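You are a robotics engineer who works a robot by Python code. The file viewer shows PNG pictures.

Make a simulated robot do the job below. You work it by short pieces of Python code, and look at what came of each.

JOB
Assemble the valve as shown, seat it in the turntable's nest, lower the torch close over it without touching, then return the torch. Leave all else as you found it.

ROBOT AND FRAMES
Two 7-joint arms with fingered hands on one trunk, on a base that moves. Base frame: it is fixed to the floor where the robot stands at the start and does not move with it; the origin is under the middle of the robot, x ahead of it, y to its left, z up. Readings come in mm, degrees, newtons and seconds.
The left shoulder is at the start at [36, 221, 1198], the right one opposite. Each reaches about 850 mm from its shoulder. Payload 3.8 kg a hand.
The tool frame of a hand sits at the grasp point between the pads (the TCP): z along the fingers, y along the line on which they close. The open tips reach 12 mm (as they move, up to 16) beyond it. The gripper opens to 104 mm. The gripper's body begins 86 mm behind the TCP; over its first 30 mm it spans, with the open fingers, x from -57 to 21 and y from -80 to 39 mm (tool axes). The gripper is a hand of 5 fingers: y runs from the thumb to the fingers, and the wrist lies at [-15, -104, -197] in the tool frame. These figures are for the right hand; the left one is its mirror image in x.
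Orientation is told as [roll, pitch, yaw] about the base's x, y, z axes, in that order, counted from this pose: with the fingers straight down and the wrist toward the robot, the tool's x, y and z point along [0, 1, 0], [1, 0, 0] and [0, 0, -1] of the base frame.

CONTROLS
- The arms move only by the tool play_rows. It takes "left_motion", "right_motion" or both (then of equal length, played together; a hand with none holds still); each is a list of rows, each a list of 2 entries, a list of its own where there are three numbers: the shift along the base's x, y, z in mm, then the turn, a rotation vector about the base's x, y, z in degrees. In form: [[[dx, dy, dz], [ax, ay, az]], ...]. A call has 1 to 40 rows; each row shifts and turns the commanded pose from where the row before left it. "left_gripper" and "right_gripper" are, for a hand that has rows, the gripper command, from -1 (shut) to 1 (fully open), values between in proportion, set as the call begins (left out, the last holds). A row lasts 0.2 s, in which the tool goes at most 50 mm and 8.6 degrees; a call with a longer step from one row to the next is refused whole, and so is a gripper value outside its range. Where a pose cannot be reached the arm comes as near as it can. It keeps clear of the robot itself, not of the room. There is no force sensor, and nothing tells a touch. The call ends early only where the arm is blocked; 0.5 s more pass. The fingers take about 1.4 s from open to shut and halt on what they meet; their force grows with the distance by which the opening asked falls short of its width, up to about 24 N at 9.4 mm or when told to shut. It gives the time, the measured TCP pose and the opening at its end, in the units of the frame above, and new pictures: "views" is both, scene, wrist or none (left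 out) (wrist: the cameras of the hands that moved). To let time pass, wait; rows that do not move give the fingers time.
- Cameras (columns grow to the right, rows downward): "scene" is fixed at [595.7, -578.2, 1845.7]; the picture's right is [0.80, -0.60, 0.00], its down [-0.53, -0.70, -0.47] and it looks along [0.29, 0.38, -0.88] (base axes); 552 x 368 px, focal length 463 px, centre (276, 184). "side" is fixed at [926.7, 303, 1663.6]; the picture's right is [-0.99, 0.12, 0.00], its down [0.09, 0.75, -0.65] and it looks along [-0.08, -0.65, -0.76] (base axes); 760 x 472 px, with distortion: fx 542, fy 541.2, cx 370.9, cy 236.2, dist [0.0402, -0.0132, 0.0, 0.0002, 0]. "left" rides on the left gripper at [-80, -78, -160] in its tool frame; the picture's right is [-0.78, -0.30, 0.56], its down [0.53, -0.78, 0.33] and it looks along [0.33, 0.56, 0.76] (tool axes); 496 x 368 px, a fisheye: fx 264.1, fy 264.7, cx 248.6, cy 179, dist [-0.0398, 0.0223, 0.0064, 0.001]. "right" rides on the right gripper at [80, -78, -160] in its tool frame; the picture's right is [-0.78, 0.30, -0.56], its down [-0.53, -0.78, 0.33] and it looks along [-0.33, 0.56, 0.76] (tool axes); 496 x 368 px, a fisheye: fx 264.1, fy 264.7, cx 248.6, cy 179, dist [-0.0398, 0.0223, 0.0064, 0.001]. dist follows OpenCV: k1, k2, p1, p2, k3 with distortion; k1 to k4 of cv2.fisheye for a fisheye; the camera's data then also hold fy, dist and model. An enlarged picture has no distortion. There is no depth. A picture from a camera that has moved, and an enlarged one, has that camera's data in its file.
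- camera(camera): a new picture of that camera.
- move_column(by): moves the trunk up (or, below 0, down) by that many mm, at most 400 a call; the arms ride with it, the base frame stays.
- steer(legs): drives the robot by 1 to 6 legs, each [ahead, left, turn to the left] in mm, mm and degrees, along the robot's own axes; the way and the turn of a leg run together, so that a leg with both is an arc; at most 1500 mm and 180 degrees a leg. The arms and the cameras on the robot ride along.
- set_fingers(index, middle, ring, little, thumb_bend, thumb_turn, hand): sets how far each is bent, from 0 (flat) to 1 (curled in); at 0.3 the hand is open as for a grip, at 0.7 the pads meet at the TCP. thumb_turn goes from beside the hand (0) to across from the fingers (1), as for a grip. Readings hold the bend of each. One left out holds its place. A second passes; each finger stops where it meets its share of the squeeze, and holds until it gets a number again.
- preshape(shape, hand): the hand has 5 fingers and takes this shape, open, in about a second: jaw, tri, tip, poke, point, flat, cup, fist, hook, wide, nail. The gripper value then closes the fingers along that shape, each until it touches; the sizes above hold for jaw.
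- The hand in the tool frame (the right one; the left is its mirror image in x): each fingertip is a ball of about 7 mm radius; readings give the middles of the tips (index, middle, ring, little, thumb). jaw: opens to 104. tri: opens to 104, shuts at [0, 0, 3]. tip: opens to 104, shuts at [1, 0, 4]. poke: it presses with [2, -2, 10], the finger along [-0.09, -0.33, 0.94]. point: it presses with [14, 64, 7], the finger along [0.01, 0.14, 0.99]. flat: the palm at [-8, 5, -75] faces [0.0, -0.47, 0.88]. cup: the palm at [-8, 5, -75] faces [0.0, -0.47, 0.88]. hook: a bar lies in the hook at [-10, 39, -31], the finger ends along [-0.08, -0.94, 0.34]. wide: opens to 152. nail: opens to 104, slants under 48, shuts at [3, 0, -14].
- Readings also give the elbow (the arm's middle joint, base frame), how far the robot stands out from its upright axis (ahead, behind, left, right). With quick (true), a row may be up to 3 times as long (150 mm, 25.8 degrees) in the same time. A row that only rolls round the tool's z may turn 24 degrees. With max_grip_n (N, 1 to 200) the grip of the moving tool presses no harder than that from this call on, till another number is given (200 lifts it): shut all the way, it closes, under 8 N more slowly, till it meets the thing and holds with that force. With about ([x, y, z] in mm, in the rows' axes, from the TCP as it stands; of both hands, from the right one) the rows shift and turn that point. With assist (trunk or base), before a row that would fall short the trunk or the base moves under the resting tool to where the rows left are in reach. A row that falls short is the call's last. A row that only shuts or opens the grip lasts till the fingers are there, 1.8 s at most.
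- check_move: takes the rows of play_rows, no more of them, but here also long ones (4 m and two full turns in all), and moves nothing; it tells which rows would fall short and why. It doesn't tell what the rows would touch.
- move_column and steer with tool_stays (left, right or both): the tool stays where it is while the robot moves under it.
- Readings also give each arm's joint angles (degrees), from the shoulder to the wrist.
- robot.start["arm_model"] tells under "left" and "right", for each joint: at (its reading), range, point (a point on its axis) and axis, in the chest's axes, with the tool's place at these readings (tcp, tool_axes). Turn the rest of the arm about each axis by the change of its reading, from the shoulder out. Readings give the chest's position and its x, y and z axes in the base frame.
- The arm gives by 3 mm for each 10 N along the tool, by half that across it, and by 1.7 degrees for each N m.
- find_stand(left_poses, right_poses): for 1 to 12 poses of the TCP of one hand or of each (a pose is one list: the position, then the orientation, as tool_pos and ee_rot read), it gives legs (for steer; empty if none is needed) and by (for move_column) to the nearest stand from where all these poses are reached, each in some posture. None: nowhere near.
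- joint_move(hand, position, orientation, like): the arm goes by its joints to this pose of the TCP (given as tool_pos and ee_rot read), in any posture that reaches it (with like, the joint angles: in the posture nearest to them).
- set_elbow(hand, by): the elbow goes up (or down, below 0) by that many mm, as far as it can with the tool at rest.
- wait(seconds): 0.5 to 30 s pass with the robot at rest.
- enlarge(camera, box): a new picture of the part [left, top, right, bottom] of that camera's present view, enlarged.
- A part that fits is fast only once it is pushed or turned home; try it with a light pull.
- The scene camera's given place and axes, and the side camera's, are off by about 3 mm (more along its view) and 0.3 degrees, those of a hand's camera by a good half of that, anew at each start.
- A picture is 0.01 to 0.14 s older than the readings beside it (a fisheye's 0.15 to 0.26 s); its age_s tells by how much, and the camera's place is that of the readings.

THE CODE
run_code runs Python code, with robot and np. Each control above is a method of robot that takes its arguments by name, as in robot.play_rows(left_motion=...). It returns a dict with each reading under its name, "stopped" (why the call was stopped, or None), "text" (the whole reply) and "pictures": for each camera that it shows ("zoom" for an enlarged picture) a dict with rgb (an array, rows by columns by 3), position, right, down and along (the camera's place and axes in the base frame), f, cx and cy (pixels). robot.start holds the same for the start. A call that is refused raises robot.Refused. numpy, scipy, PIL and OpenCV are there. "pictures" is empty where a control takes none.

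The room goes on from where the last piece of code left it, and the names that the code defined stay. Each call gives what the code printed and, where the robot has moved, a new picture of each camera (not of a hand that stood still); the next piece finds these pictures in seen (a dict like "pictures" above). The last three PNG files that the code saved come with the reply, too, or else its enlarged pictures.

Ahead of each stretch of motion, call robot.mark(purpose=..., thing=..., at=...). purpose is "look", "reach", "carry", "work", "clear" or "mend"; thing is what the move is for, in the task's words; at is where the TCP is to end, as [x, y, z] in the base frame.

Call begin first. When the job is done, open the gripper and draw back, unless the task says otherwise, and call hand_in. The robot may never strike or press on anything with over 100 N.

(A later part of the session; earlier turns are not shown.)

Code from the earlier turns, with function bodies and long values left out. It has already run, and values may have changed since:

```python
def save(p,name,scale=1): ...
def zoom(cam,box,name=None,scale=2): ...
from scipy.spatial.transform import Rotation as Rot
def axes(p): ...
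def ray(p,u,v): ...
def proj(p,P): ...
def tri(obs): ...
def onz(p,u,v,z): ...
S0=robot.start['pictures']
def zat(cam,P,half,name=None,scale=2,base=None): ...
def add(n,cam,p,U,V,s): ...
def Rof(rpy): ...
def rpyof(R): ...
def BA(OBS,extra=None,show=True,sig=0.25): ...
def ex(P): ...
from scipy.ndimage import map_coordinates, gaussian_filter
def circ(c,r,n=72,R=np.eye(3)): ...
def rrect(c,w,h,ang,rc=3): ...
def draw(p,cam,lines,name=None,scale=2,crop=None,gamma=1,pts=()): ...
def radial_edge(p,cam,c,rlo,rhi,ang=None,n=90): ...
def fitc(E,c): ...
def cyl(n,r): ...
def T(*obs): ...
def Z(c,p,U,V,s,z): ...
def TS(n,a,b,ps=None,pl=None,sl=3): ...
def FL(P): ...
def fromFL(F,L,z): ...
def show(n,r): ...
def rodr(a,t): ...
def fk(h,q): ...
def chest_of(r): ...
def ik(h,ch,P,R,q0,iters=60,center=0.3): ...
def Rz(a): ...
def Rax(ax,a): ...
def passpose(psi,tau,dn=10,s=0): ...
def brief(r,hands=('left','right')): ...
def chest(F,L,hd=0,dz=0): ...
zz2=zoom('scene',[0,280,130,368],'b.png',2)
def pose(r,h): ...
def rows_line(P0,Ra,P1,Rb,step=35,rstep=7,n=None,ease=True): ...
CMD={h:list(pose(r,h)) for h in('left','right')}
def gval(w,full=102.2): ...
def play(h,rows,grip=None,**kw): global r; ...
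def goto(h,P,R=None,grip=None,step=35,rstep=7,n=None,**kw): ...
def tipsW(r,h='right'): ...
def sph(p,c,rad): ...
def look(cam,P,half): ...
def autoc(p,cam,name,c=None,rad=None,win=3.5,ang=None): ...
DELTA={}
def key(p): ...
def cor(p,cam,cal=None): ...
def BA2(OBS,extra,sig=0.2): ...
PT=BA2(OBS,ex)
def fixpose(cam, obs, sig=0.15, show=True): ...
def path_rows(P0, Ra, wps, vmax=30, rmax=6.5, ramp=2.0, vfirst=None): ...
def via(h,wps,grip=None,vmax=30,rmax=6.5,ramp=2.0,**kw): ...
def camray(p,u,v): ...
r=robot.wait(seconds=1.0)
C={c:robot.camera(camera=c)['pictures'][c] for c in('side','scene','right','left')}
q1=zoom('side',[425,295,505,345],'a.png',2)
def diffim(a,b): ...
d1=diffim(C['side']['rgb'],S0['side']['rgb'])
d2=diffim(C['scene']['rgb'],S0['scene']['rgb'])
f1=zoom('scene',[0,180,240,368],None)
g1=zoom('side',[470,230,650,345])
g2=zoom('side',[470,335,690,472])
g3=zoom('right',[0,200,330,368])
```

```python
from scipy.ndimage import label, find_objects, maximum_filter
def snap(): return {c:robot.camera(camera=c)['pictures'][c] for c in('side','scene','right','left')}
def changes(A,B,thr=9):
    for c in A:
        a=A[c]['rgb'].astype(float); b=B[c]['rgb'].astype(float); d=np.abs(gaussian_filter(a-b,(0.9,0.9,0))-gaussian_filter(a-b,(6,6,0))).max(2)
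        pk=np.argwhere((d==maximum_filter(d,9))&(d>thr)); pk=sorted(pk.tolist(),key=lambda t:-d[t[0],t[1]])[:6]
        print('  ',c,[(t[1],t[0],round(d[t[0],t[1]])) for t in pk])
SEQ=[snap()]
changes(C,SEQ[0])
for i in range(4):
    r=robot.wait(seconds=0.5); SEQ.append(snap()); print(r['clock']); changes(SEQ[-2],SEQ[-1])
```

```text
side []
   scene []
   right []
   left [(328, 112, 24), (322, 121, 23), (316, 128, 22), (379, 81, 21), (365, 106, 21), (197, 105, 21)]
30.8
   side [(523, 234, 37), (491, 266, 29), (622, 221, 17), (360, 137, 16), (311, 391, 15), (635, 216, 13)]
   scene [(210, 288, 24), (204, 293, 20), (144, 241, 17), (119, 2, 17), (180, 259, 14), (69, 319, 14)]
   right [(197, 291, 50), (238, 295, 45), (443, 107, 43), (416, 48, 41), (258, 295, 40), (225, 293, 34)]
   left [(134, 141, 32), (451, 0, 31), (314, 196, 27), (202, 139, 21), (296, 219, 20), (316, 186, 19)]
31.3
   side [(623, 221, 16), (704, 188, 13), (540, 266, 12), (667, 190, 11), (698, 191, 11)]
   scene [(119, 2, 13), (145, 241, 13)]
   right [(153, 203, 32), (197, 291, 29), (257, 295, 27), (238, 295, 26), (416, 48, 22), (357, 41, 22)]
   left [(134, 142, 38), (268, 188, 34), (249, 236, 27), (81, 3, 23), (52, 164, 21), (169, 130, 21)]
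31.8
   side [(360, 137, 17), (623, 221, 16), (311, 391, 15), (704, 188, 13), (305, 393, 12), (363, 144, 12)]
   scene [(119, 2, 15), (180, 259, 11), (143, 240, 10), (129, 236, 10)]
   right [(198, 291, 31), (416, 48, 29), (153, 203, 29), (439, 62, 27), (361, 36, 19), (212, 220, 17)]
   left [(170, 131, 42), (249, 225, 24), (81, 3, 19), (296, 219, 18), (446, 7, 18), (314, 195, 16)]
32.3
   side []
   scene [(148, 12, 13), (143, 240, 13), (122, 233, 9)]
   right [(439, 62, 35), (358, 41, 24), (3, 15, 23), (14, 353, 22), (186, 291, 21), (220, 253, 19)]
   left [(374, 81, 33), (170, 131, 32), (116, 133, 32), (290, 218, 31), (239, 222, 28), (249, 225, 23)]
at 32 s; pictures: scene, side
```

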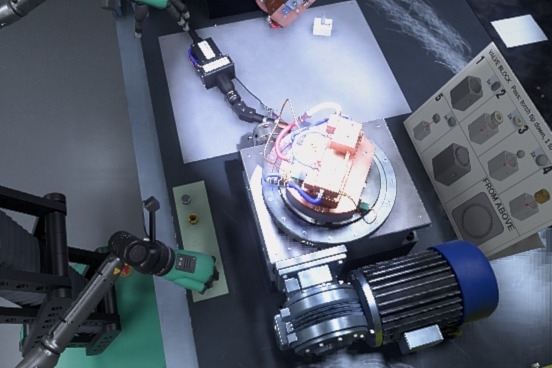

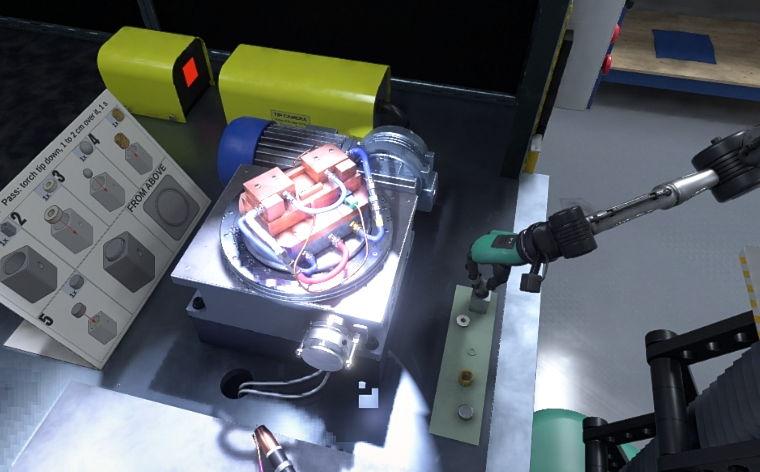

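```python
PLk=fromFL(600,480,900); RLk=Rof([0,0,-65])
CMD['left']=list(pose(r,'left'))
rows=path_rows(*CMD['left'],[(PLk,RLk)],vmax=35)
print(robot.check_move(left_motion=rows)['text'])
for z in (12,60,120,260):
    a=robot.find_stand(right_poses=[[*fromFL(450,-250,z).tolist(),0,0,-22]]); print(z,a['text'])
```

```text
every row is in reach
left fingertips at the last pose, as now bent (base frame): [[755.0, 165.0, 898.0], [771.0, 171.0, 897.0], [787.0, 178.0, 901.0], [799.0, 187.0, 920.0], [711.0, 274.0, 899.0]]
12 legs: None
by: None
60 legs: None
by: None
120 legs: None
by: None
260 legs: [[-75.0, -150.0, 0.0]]
by: -300.0
at 32 s; pictures: scene, side
```

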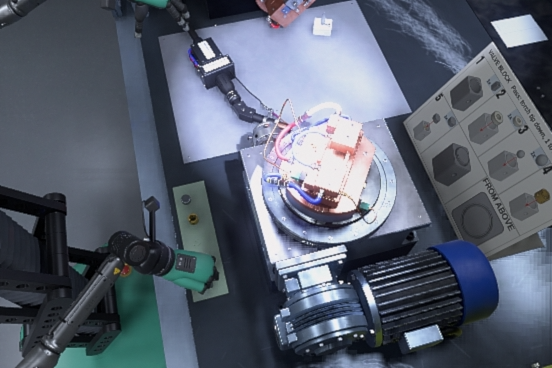

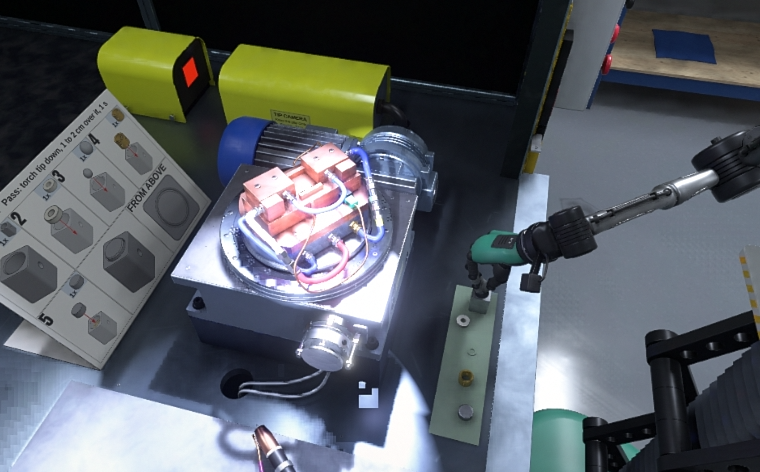

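```python
robot.mark(purpose='look',thing='ball',at=PLk.round().tolist())
play('left',rows)
L1=robot.camera(camera='left')['pictures']['left']; draw(L1,None,[],'a.png',3,gamma=0.6)
```

```text
t 34.5 stop None | cmd [735.97 220.8  900.  ] [  0.   0. -65.] | read [735.9 216.2 899.9] [0.3, 0.0, -64.9] gap 103.7
 tips [[-5.7, 58.3, 2.8], [10.6, 58.1, 4.5], [27.9, 59.9, -0.2], [42.8, 56.9, -19.7], [0.5, -59.1, 2.0]] q [-35.4, 34.3, 18.7, 122.9, 63.1, -62.7, -44.6]
at 35 s; pictures: scene, left, side, a.png
```

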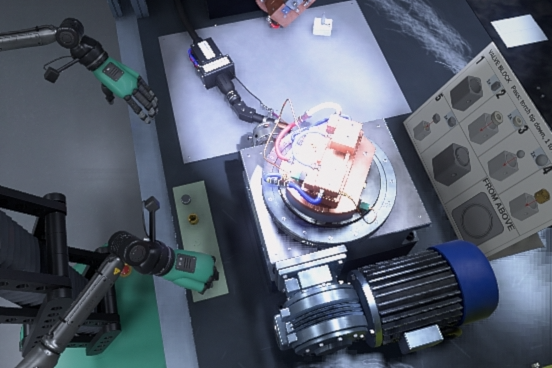

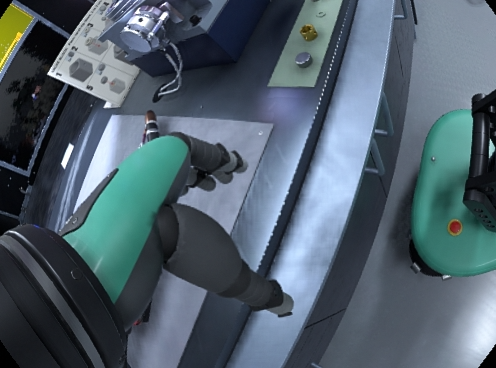

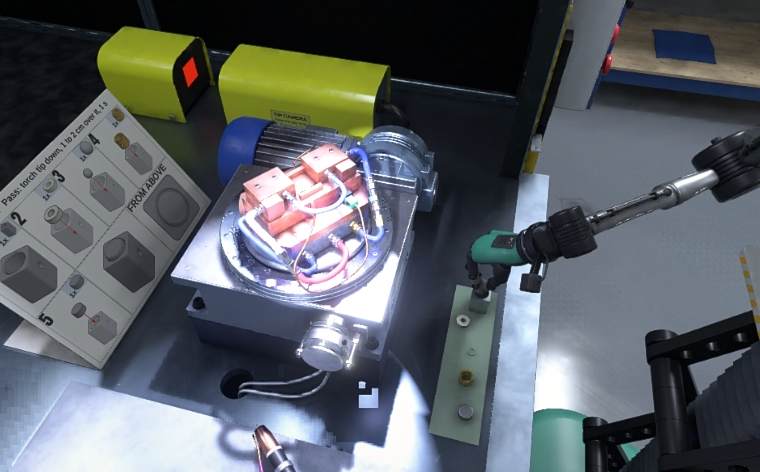

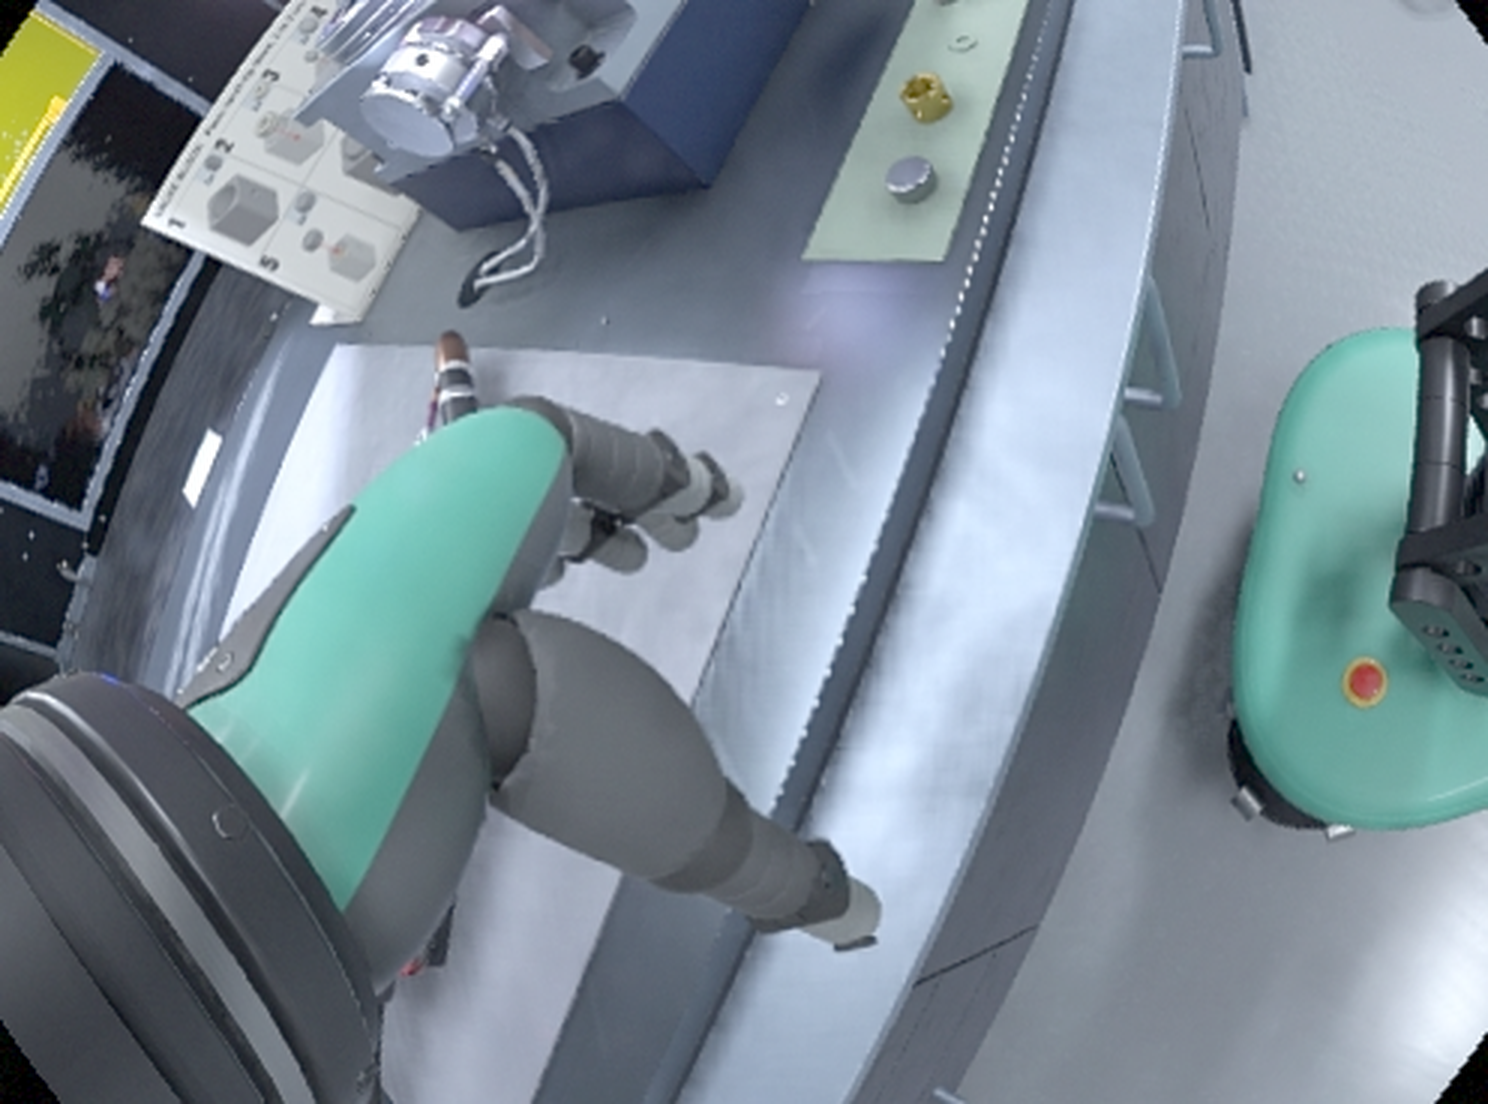

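```python
b1=zoom('left',[408,134,458,184],'a.png',2); b2=zoom('left',[396,90,496,290],'b.png',2.5)
p=cor(L1,'left'); print(p['position'],FL(p['position']))
for z in(250,300,350,400,450): print(z,FL(onz(p,433.2,158.8,z)))
print('estop',T(('left',L1,1364,682,3),('scene',zz2,0,0,2))[0] if False else '')
print('estop',[ (FL(x[0]),x[1]) for x in [T(('left',L1,1364,682,3),('right',g3,310,850,2.8))]])
```

```text
[ 629.05  254.11 1059.32] [ 488.38  470.91 1059.32]
250 [500.79 113.05 250.  ]
300 [500.02 135.16 300.  ]
350 [499.26 157.27 350.  ]
400 [498.49 179.37 400.  ]
450 [497.72 201.48 450.  ]
estop 
estop [(array([390.34, 309.72, 268.18]), [0.3, 0.3])]
at 35 s; pictures: a.png, b.png
```

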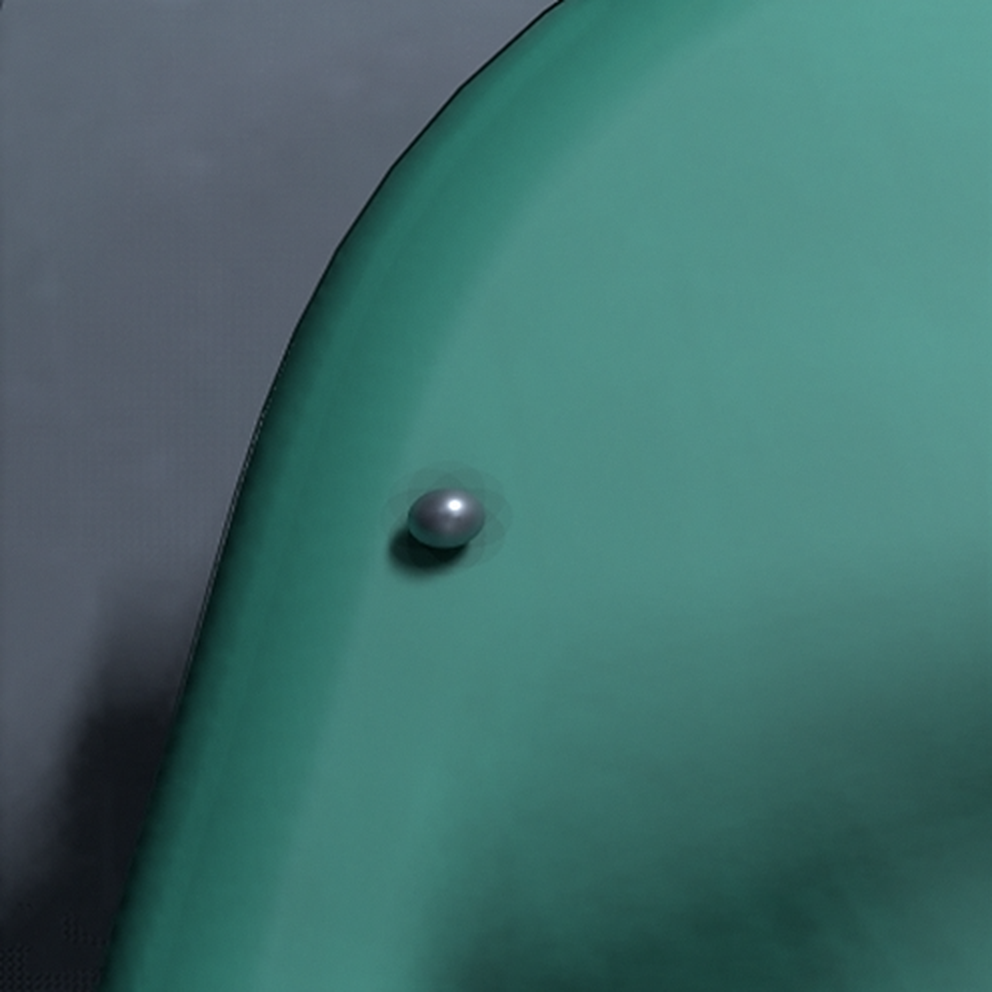

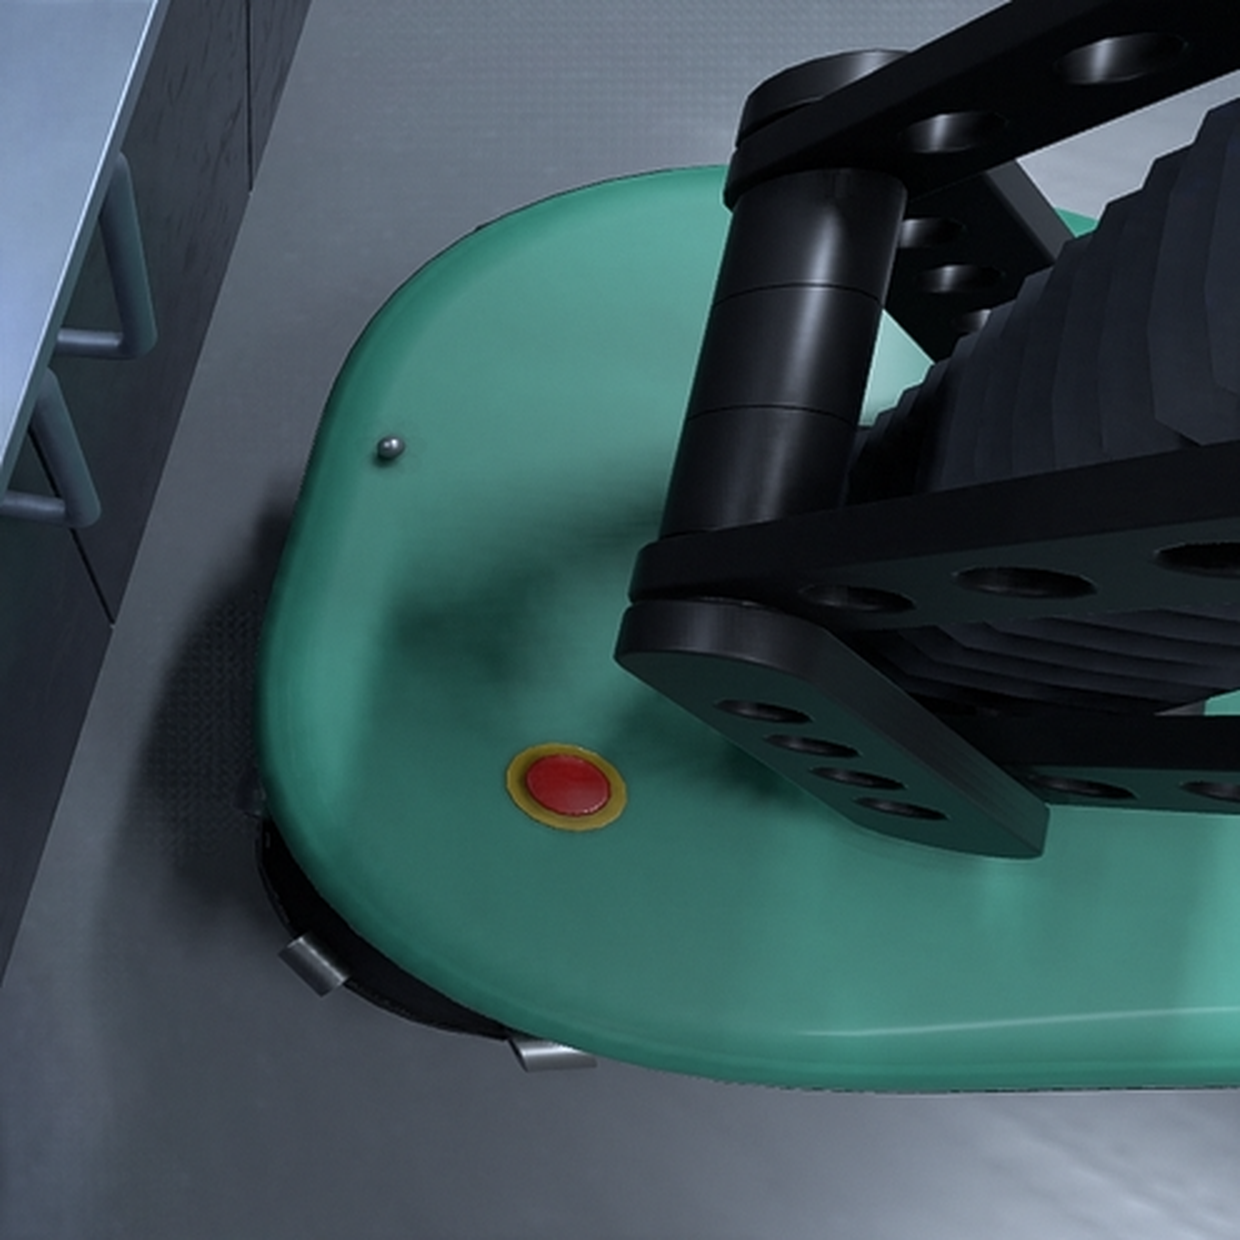

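```python
BALL=onz(cor(b1,'left'),446/2,518/2,255); print(BALL,FL(BALL))
def ask(h,P,R):
    P0,R0_=CMD[h]; rv=Rot.from_matrix(R@R0_.T).as_rotvec(degrees=True)
    t=robot.check_move(**{h+'_motion':[[(np.array(P)-P0).tolist(),rv.tolist()]]})['text']
    return t.split('\n')[0]
for dz in (4,40,100):
  for yaw,pit in [(0,0),(60,0),(90,0),(120,0),(90,25),(90,-25),(120,-25)]:
    R=Rz(yaw-22)@Rof([0,pit,0]); P=BALL+[0,0,dz]
    a=robot.find_stand(right_poses=[[*P.tolist(),*rpyof(R).tolist()]])
    print(dz,yaw,pit,a['text'].replace('\n',' '),'|',ask('right',P,R)[:330])
```

```text
[507.85 -79.43 255.  ] [500.7  116.24 255.  ]
4 0 0 legs: [[-75.0, 150.0, 0.0]] by: -300.0 | right hand would fall short: row 1 (row 1: the arm would meet the robot's body; short by 374.0 mm and 11.0 degrees; no clear posture reaches the last pose from here; it does with the base 0.0 mm ahead and 200.0 to the left and the trunk moved by -300.0; with assist the robot looks for a place from which the rows are in reach)
4 60 0 legs: [[-75.0, 150.0, 0.0]] by: -300.0 | right hand would fall short: row 1 (row 1: the arm would meet the robot's body; short by 332.0 mm and 40.0 degrees; no clear posture reaches the last pose from here; it does with the base 0.0 mm ahead and 200.0 to the left and the trunk moved by -300.0; with assist the robot looks for a place from which the rows are in reach)
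4 90 0 legs: [[-75.0, 150.0, 0.0]] by: -300.0 | right hand would fall short: row 1 (row 1: the arm is stretched; short by 293.0 mm and 50.0 degrees; no clear posture reaches the last pose from here; it does with the base 0.0 mm ahead and 200.0 to the left and the trunk moved by -300.0; with assist the robot looks for a place from which the rows are in reach)
4 120 0 legs: [[0.0, 225.0, 0.0]] by: -300.0 | right hand would fall short: row 1 (row 1: the arm is stretched; short by 301.0 mm and 65.0 degrees; no clear posture reaches the last pose from here; it does with the base 0.0 mm ahead and 200.0 to the left and the trunk moved by -300.0; with assist the robot looks for a place from which the rows are in reach)
4 90 25 legs: [[0.0, 225.0, 0.0]] by: -300.0 | right hand would fall short: row 1 (row 1: the arm is stretched; short by 287.0 mm and 49.0 degrees; no clear posture reaches the last pose from here; it does with the base -141.0 mm ahead and 141.0 to the left and the trunk moved by -300.0; with assist the robot looks for a place from which the rows are in reach)
4 90 -25 legs: None by: None | right hand would fall short: row 1 (row 1: the arm is stretched; short by 318.0 mm and 55.0 degrees; no clear posture reaches the last pose from here; with assist the robot looks for a place from which the rows are in reach)
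4 120 -25 legs: None by: None | right hand would fall short: row 1 (row 1: the arm is stretched; short by 331.0 mm and 71.0 degrees; no clear posture reaches the last pose from here; with assist the robot looks for a place from which the rows are in reach)
40 0 0 legs: [[0.0, 150.0, 0.0]] by: -300.0 | right hand would fall short: row 1 (row 1: the arm would meet the robot's body; short by 350.0 mm and 11.0 degrees; no clear posture reaches the last pose from here; it does with the base 141.0 mm ahead and 141.0 to the left and the trunk moved by -300.0; with assist the robot looks for a place from which the rows are in reach)
40 60 0 legs: [[-75.0, 0.0, 0.0], [0.0, 0.0, 15.0]] by: -300.0 | right hand would fall short: row 1 (row 1: the arm would meet the robot's body; short by 313.0 mm and 40.0 degrees; no clear posture reaches the last pose from here; it does with the base -71.0 mm ahead and 71.0 to the left and the trunk moved by -300.0; with assist the robot looks for a place from which the rows are in reach)
40 90 0 legs: [[0.0, 150.0, 0.0]] by: -300.0 | right hand would fall short: row 1 (row 1: the arm is stretched; short by 256.0 mm and 46.0 degrees; no clear posture reaches the last pose from here; it does with the base 0.0 mm ahead and 100.0 to the left and the trunk moved by -300.0; with assist the robot looks for a place from which the rows are in reach)
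40 120 0 legs: [] by: -300.0 | right hand would fall short: row 1 (row 1: the arm is stretched; short by 266.0 mm and 61.0 degrees; the last pose is in reach with the trunk moved by -300.0 mm; with assist the robot looks for a place from which the rows are in reach)
40 90 25 legs: [[0.0, 150.0, 0.0]] by: -300.0 | right hand would fall short: row 1 (row 1: the arm is stretched; short by 249.0 mm and 45.0 degrees; the last pose is in reach with the trunk moved by -250.0 mm; with assist the robot looks for a place from which the rows are in reach)
40 90 -25 legs: [] by: -300.0 | right hand would fall short: row 1 (row 1: the arm is stretched; short by 283.0 mm and 52.0 degrees; the last pose is in reach with the trunk moved by -300.0 mm; with assist the robot looks for a place from which the rows are in reach)
40 120 -25 legs: [] by: -300.0 | right hand would fall short: row 1 (row 1: the arm is stretched; short by 297.0 mm and 68.0 degrees; the last pose is in reach with the trunk moved by -350.0 mm; with assist the robot looks for a place from which the rows are in reach)
100 0 0 legs: [[-150.0, 0.0, 0.0]] by: -300.0 | right hand would fall short: row 1 (row 1: the arm would meet the robot's body; short by 305.0 mm and 10.0 degrees; no clear posture reaches the last pose from here; it does with the base 141.0 mm ahead and 141.0 to the left and the trunk moved by -300.0; with assist the robot looks for a place from which the rows are in reach)
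100 60 0 legs: [[-75.0, 0.0, 0.0]] by: -300.0 | right hand would fall short: row 1 (row 1: the arm would meet the robot's body; short by 285.0 mm and 40.0 degrees; no clear posture reaches the last pose from here; it does with the base -71.0 mm ahead and 71.0 to the left and the trunk moved by -300.0; with assist the robot looks for a place from which the rows are in reach)
100 90 0 legs: [[-75.0, 0.0, 0.0]] by: -300.0 | right hand would fall short: row 1 (row 1: the arm is stretched; short by 195.0 mm and 38.0 degrees; no clear posture reaches the last pose from here; it does with the base -71.0 mm ahead and 71.0 to the left and the trunk moved by -300.0; with assist the robot looks for a place from which the rows are in reach)
100 120 0 legs: [[-75.0, 0.0, 0.0]] by: -300.0 | right hand would fall short: row 1 (row 1: the arm is stretched; short by 206.0 mm and 52.0 degrees; no clear posture reaches the last pose from here; it does with the base -71.0 mm ahead and 71.0 to the left and the trunk moved by -300.0; with assist the robot looks for a place from which the rows are in reach)
100 90 25 legs: [[-75.0, 0.0, 0.0]] by: -300.0 | right hand would fall short: row 1 (row 1: the arm is stretched; short by 187.0 mm and 37.0 degrees; the last pose is in reach with the trunk moved by -200.0 mm; with assist the robot looks for a place from which the rows are in reach)
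100 90 -25 legs: [[-75.0, 0.0, 0.0], [0.0, 0.0, 15.0]] by: -300.0 | right hand would fall short: row 1 (row 1: the arm is stretched; short by 226.0 mm and 45.0 degrees; no clear posture reaches the last pose from here; it does with the base 0.0 mm ahead and 100.0 to the left and the trunk moved by -300.0; with assist the robot looks for a place from which the rows are in reach)
100 120 -25 legs: [[0.0, -150.0, 0.0], [0.0, 0.0, 30.0]] by: -300.0 | right hand would fall short: row 1 (row 1: the arm is stretched; short by 243.0 mm and 61.0 degrees; no clear posture reaches the last pose from here; it does with the base 0.0 mm ahead and 100.0 to the left and the trunk moved by -300.0; with assist the robot looks for a place from which the rows are in reach)
at 35 s; pictures: scene, side
```

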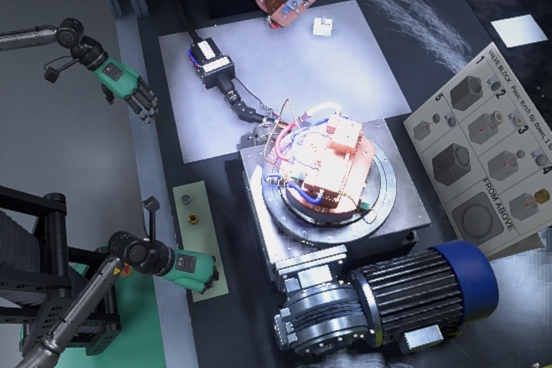

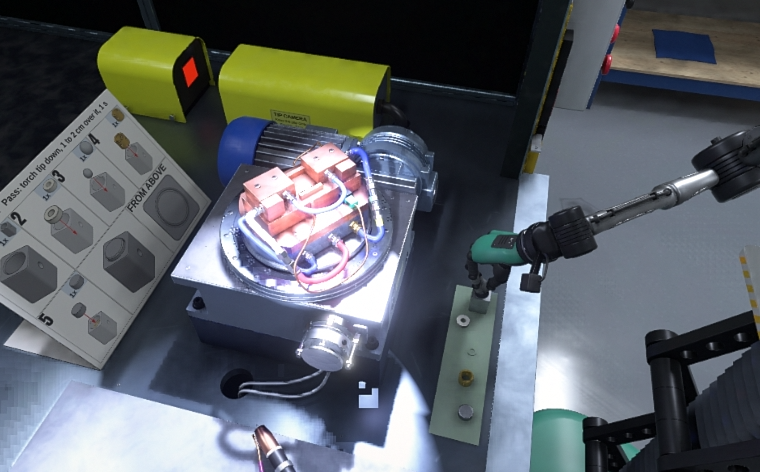

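```python
import time
def okcol(h,P,R):
    t=ask(h,P,R)
    if 'in reach with the trunk moved by' in t: return t.split('in reach with the trunk moved by')[1].split('mm')[0].strip()
    if 'every row' in t or 'another posture of the arm reaches' in t: return 'ok'
    return '-'
t0=time.time()
for yaw,pit,rol in [(120,0,0),(105,0,0),(90,25,0),(90,-25,0),(120,-25,0),(105,-40,0),(105,15,0)]:
    R=Rz(yaw-22)@Rof([rol,pit,0])
    print(yaw,pit,rol,[(dz,okcol('right',BALL+[0,0,dz],R)) for dz in (4,10,16,22,30)],round(time.time()-t0))
```

```text
120 0 0 [(4, '-'), (10, '-'), (16, '-'), (22, '-300.0'), (30, '-300.0')] 4
105 0 0 [(4, '-'), (10, '-'), (16, '-'), (22, '-250.0'), (30, '-250.0')] 8
90 25 0 [(4, '-'), (10, '-'), (16, '-'), (22, '-250.0'), (30, '-250.0')] 12
90 -25 0 [(4, '-'), (10, '-'), (16, '-'), (22, '-'), (30, '-300.0')] 18
120 -25 0 [(4, '-'), (10, '-'), (16, '-'), (22, '-'), (30, '-350.0')] 23
105 -40 0 [(4, '-'), (10, '-'), (16, '-'), (22, '-'), (30, '-350.0')] 28
105 15 0 [(4, '-'), (10, '-'), (16, '-'), (22, '-'), (30, '-')] 33
at 35 s; pictures: scene, side
```

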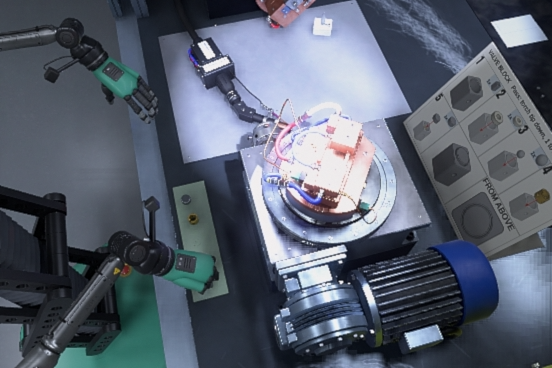

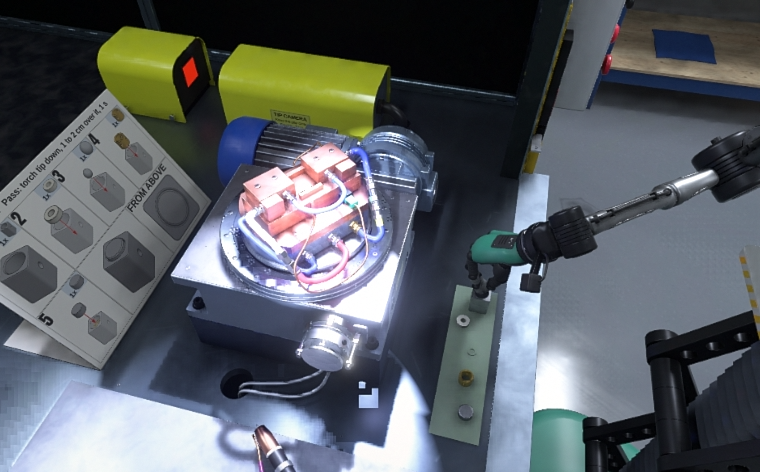

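```python
uv,cs,rr,e=autoc(q1,'side','seat',c=Z('side',q1,725,477,2,810.2),rad=5,win=1.5); seat=cs; print(seat,FL(seat),rr,e)
PLk=fromFL(608,389,880); RLk=Rof([0,0,-84])
rowsL=path_rows(*CMD['left'],[(PLk,RLk)],vmax=30); print(robot.check_move(left_motion=rowsL)['text'].split('\n')[0])
robot.mark(purpose='look',thing='valve block and ball',at=PLk.round().tolist())
play('left',rowsL)
robot.mark(purpose='mend',thing='white seat',at=[seat[0],seat[1],810])
P0=CMD['right'][0]; tg=np.array([seat[0],seat[1],885])
via('right',[(0.8*P0+0.2*tg+[0,0,12],None),(tg,Rof([0,0,-22]))],vmax=25)
r=robot.preshape(shape='nail',hand='right'); print(r['right_fingertips'],r['right_bend'],r['right_finger_gap'])
```

```text
[ 690.47 -205.34  810.2 ] [717.16  67.77 810.2 ] 5.014440132320031 0.03213448811459596
every row is in reach
t 36.2 stop None | cmd [709.36 133.41 880.  ] [  0.   0. -84.] | read [709.3 133.3 881. ] [0.1, 0.3, -84.1] gap 103.7
 tips [[-5.7, 58.3, 2.8], [10.6, 58.1, 4.5], [27.9, 59.9, -0.2], [42.8, 56.9, -19.7], [0.5, -59.1, 2.0]] q [-23.4, 36.8, 0.1, 120.5, 60.7, -65.9, -50.7]
t 37.6 stop None | cmd [ 690.47 -205.34  885.  ] [  0.   0. -22.] | read [ 691.3 -206.9  884.3] [-0.1, 0.2, -22.0] gap 0.0
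 tips [[9.1, 2.1, 4.1], [-9.0, 1.8, 3.6], [-24.9, -4.6, -64.4], [-38.0, -5.8, -68.5], [0.2, -6.4, 2.1]] q [6.9, 29.7, -40.2, 114.1, -0.4, -72.7, 49.0]
[[2.3, 54.4, 4.9], [-9.3, -5.9, -43.9], [-24.7, -6.5, -56.5], [-35.6, -8.5, -63.8], [-0.3, -56.4, 2.9]] [0.33, 0.91, 0.96, 0.98, 0.32, 0.99] 95.9
at 39 s; pictures: scene, right, left, side
```

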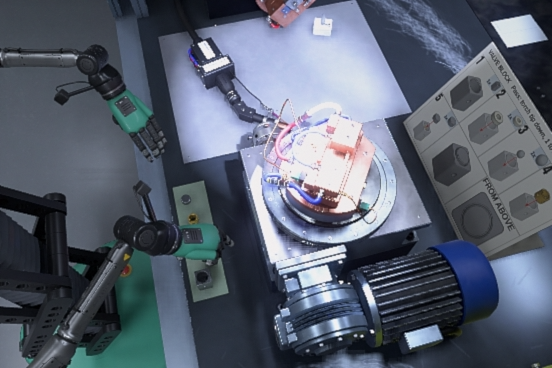

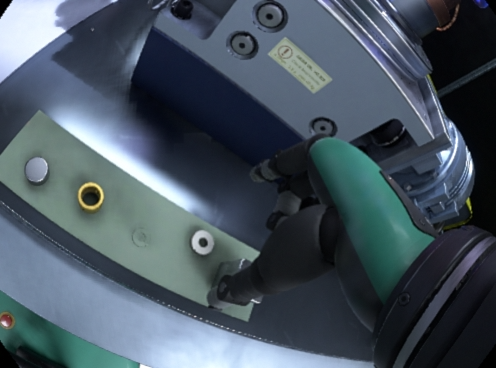

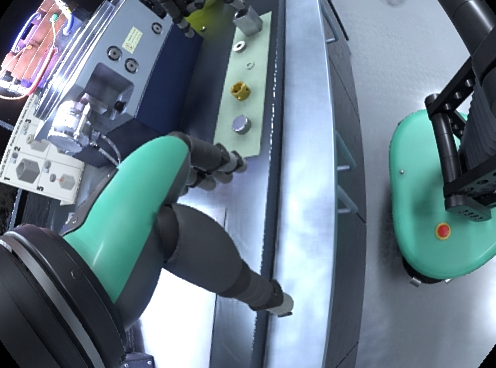

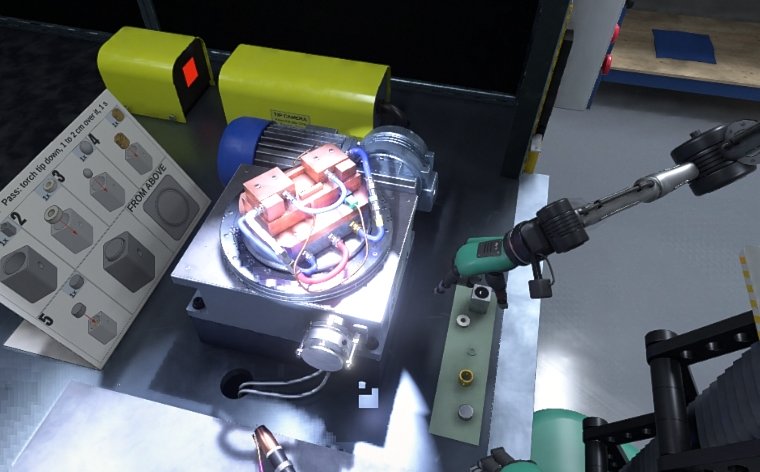

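```python
goto('right',[seat[0],seat[1],850],grip=gval(35,96),n=5)
tw=tipsW(r); print(tw,r['right_bend'])
n1s=look('side',[690,-205,850],50); n1r=look('right',[690,-205,840],70); n1l=zoom('left',[195,0,285,80])
draw(n1s,'side',[sph(n1s,tw[i],7) for i in(0,1,4)],'a.png',2,gamma=0.6); draw(n1r,'right',[sph(n1r,tw[i],7) for i in(0,1,4)],'b.png',2.5,gamma=0.6); draw(n1l,'left',[sph(n1l,tw[i],7) for i in(0,1,4)],'c.png',2.5,gamma=0.6)
```

```text
t 40.5 stop None | cmd [ 690.47 -205.34  850.  ] [  0.   0. -22.] | read [ 690.3 -207.3  849.1] [0.1, 0.2, -22.0] gap 40.6
 tips [[1.5, 25.4, -14.1], [-9.2, -4.1, -47.2], [-25.1, -7.7, -55.0], [-35.2, -8.1, -62.0], [0.9, -27.3, -15.0]] q [5.5, 28.9, -41.1, 108.8, -2.7, -67.0, 50.2]
[[ 714.45 -215.47  863.11]
 [ 683.17 -214.43  896.3 ]
 [ 673.9  -227.85  904.08]
 [ 669.76 -237.08  911.07]
 [ 665.36 -196.28  864.2 ]] [0.65, 0.93, 0.95, 0.96, 0.41, 1.0]
at 40 s; pictures: scene, right, side, a.png, b.png, c.png
```

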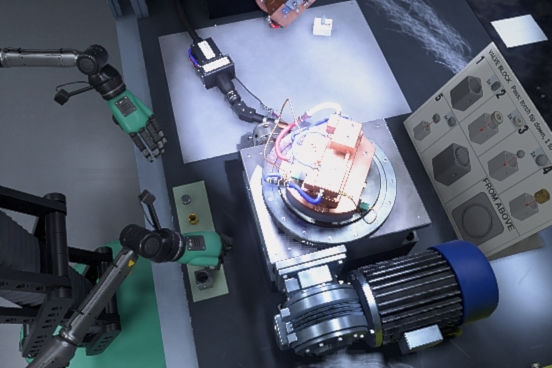

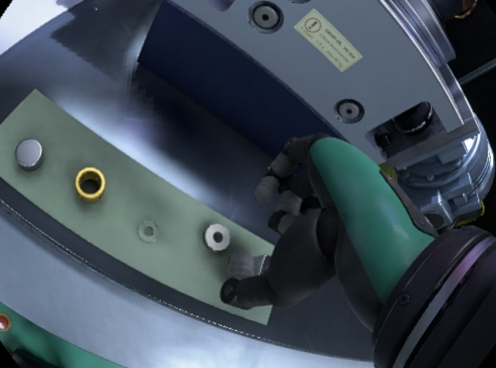

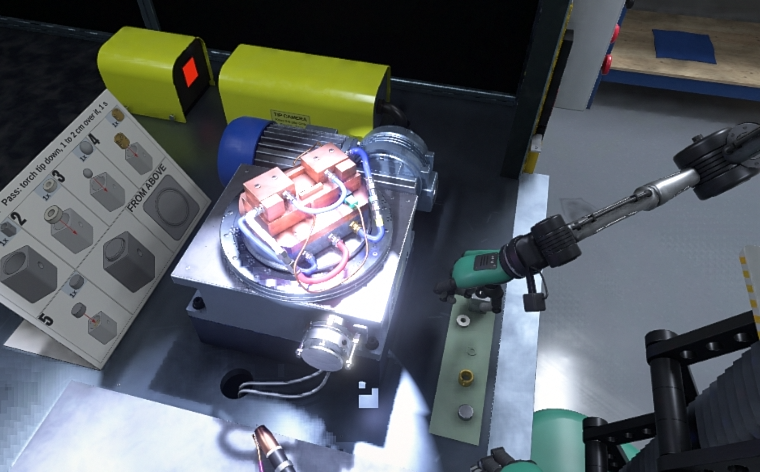

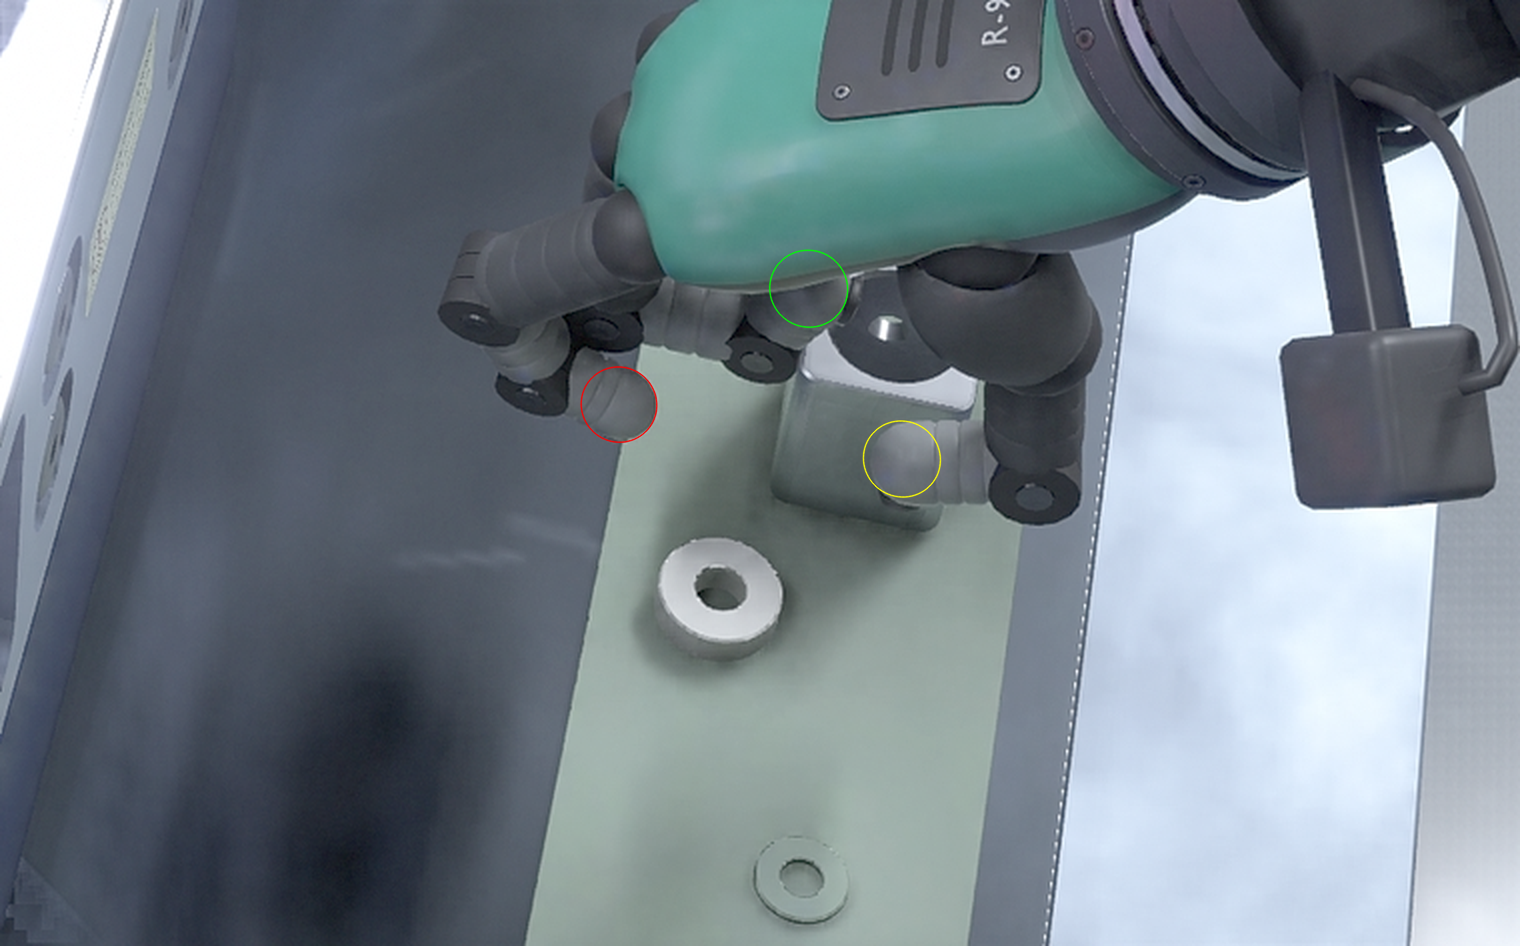

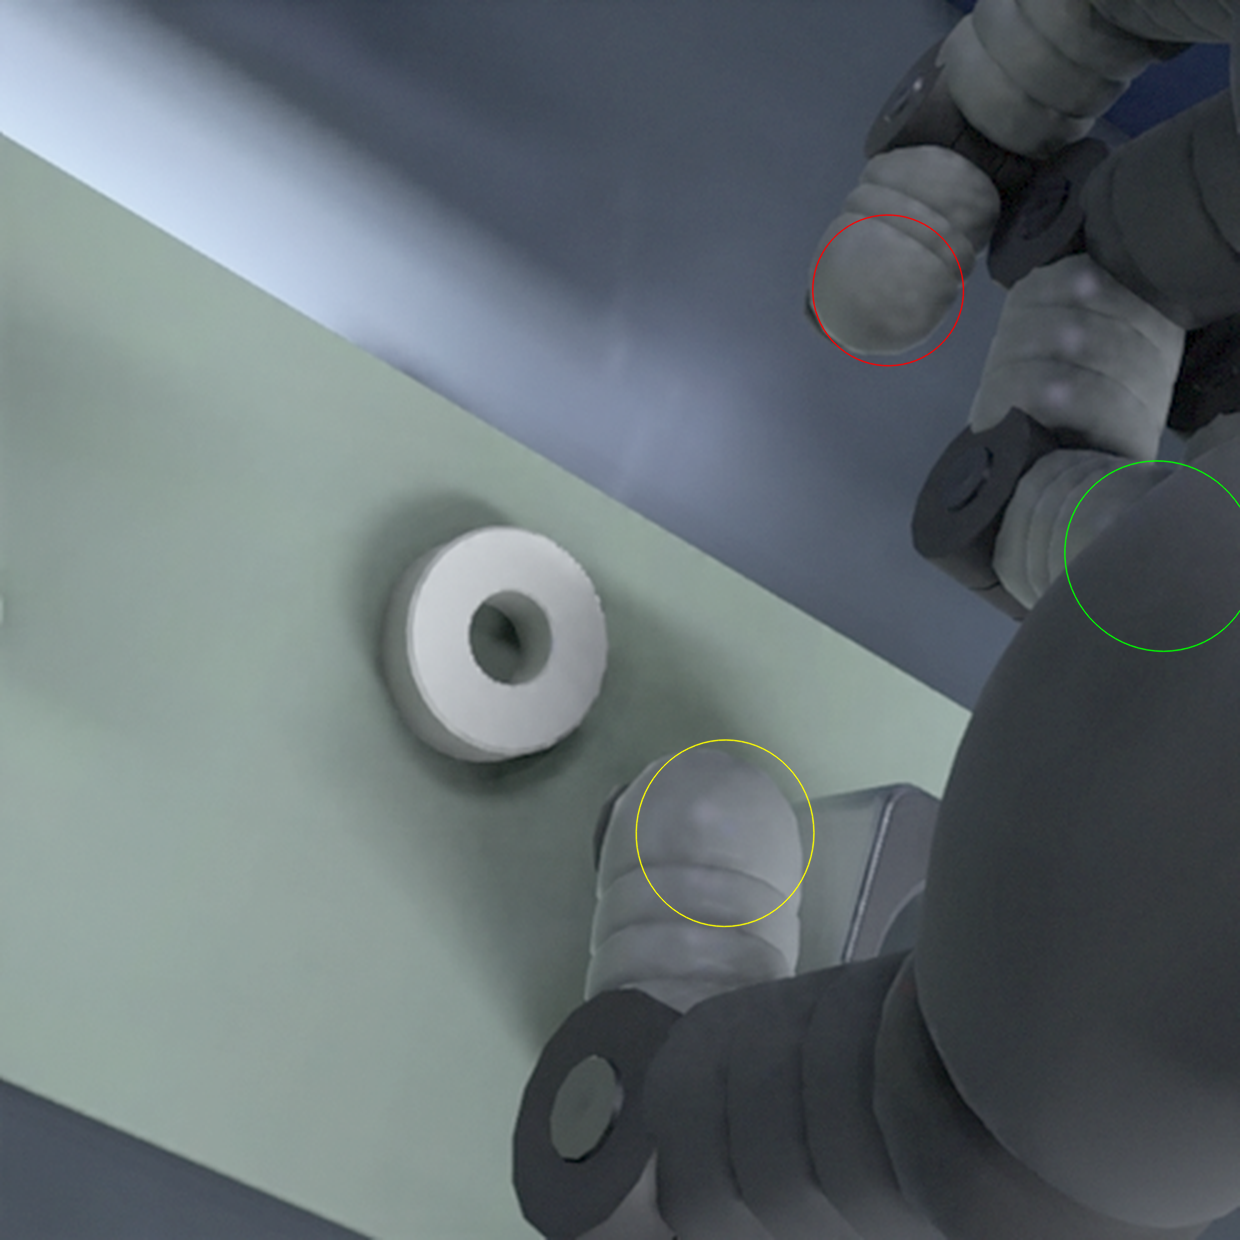

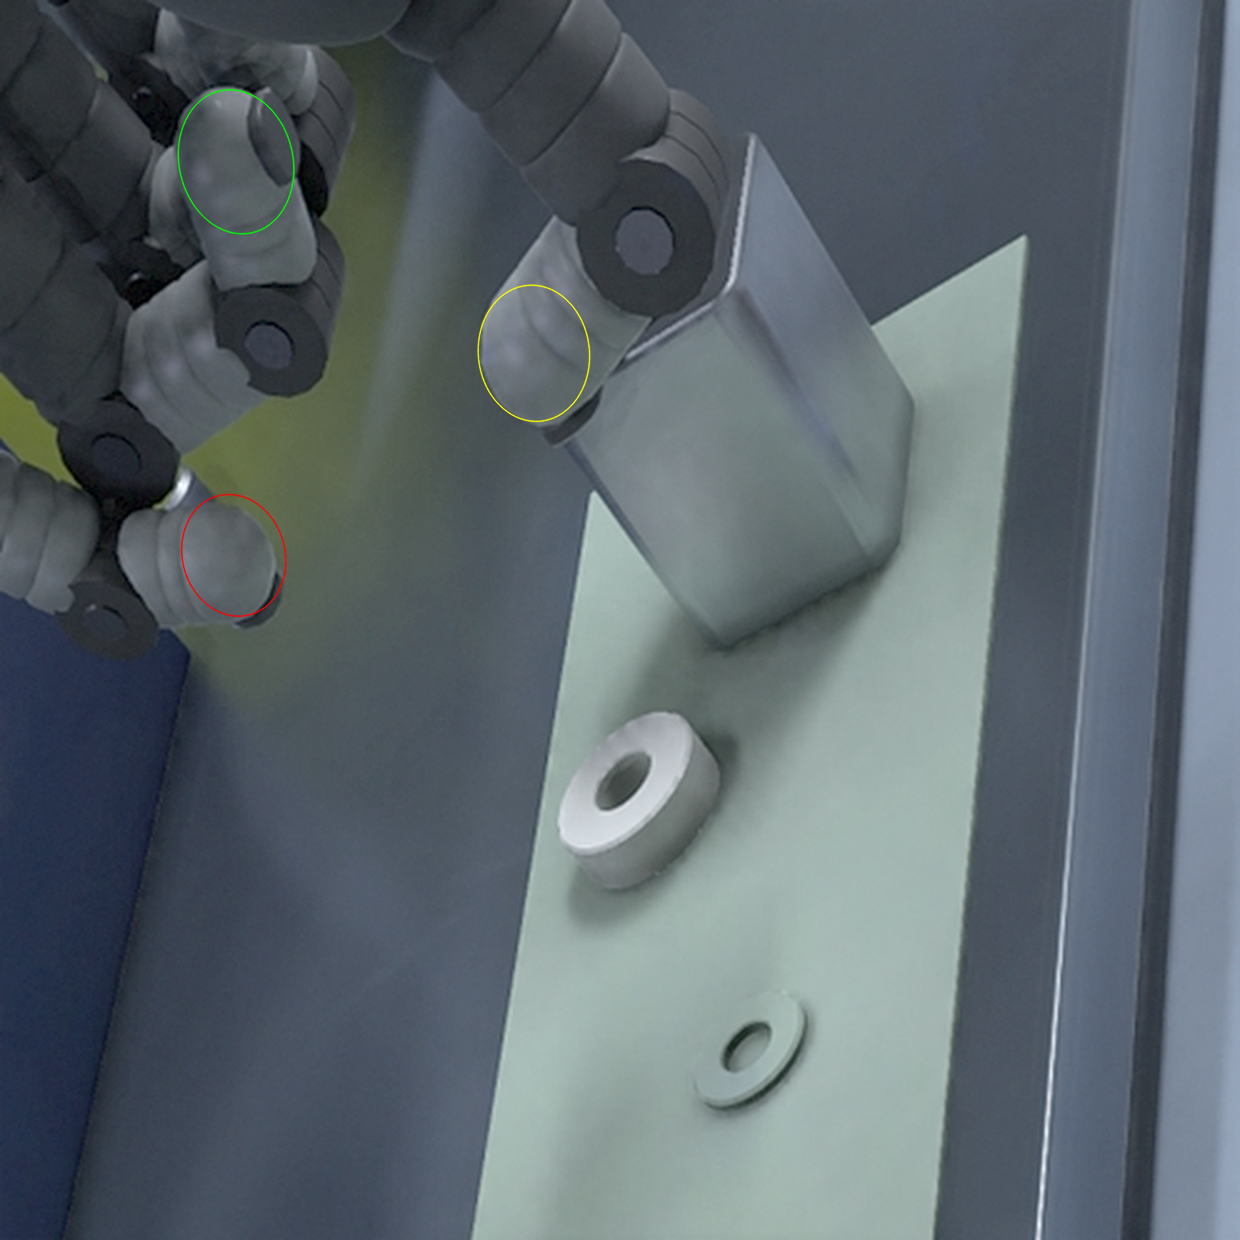

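```python
o=[]
uv,_,rr,e=autoc(n1r,'right','seat',c=seat,rad=5); o.append((n1r,*uv,seat)); fixpose('right',o)
o=[(n1l,623/2.5,781/2.5,seat),(n1l,747/2.5,1047/2.5,PT['washer']),(n1l,1027/2.5,235/2.5,PT['mat2']),(n1l,592/2.5,491/2.5,PT['mat1'])]; fixpose('left',o)
Pr,Rr=pose(r,'right'); Pr=Pr+DELTA[key(n1r)][:3]; print(Pr,CMD['right'][0])
for n,a,b,c in [('mPIP',(603,327),(1045,210),(118,456)),('mDIP',(757,361),(966,480),(270,345)),('tIP',(1034,494),(587,1108),(644,241)),('iDIP',(530,395),(905,100),(105,622)),('i tip',(619,403),(883,280),(220,560)),('t tip',(902,459),(705,840),(535,358))]:
    X,e=T(('side',n1s,*a,2),('right',n1r,*b,2.5),('left',n1l,*c,2.5)); print(n,X,Rr.T@(X-Pr),e)
n2l=zoom('left',[200,0,250,45],None); draw(n2l,None,[],'a.png',2.5,gamma=0.55)
n2s=zoom('side',[430,275,510,325],None); draw(n2s,None,[],'b.png',2,gamma=0.55)
```

```text
delta [ 0.59 -0.65  0.26 -0.02 -0.01  0.02] res [0.03]
delta [ 0.06 -2.04  0.81  0.02 -0.1   0.08] res [0.03 0.27 0.08 0.09]
[ 690.89 -207.95  849.36] [ 690.47 -205.34  850.  ]
mPIP [ 718.43 -220.65  881.23] [ -1.39  30.18 -31.99] [0.26, 0.58, 0.5]
mDIP [ 692.22 -208.84  882.53] [ -0.26   1.45 -33.18] [0.21, 0.5, 0.37]
tIP [ 646.57 -179.73  873.86] [  9.62 -51.75 -24.3 ] [0.07, 0.11, 0.13]
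iDIP [ 732.49 -214.65  869.98] [  9.42  41.01 -20.75] [0.49, 0.98, 0.99]
i tip [ 715.3  -213.66  866.17] [  3.88  24.72 -16.89] [0.17, 0.56, 0.63]
t tip [ 665.58 -194.89  865.72] [  2.66 -28.41 -16.26] [0.48, 0.66, 0.23]
at 40 s; pictures: a.png, b.png
```

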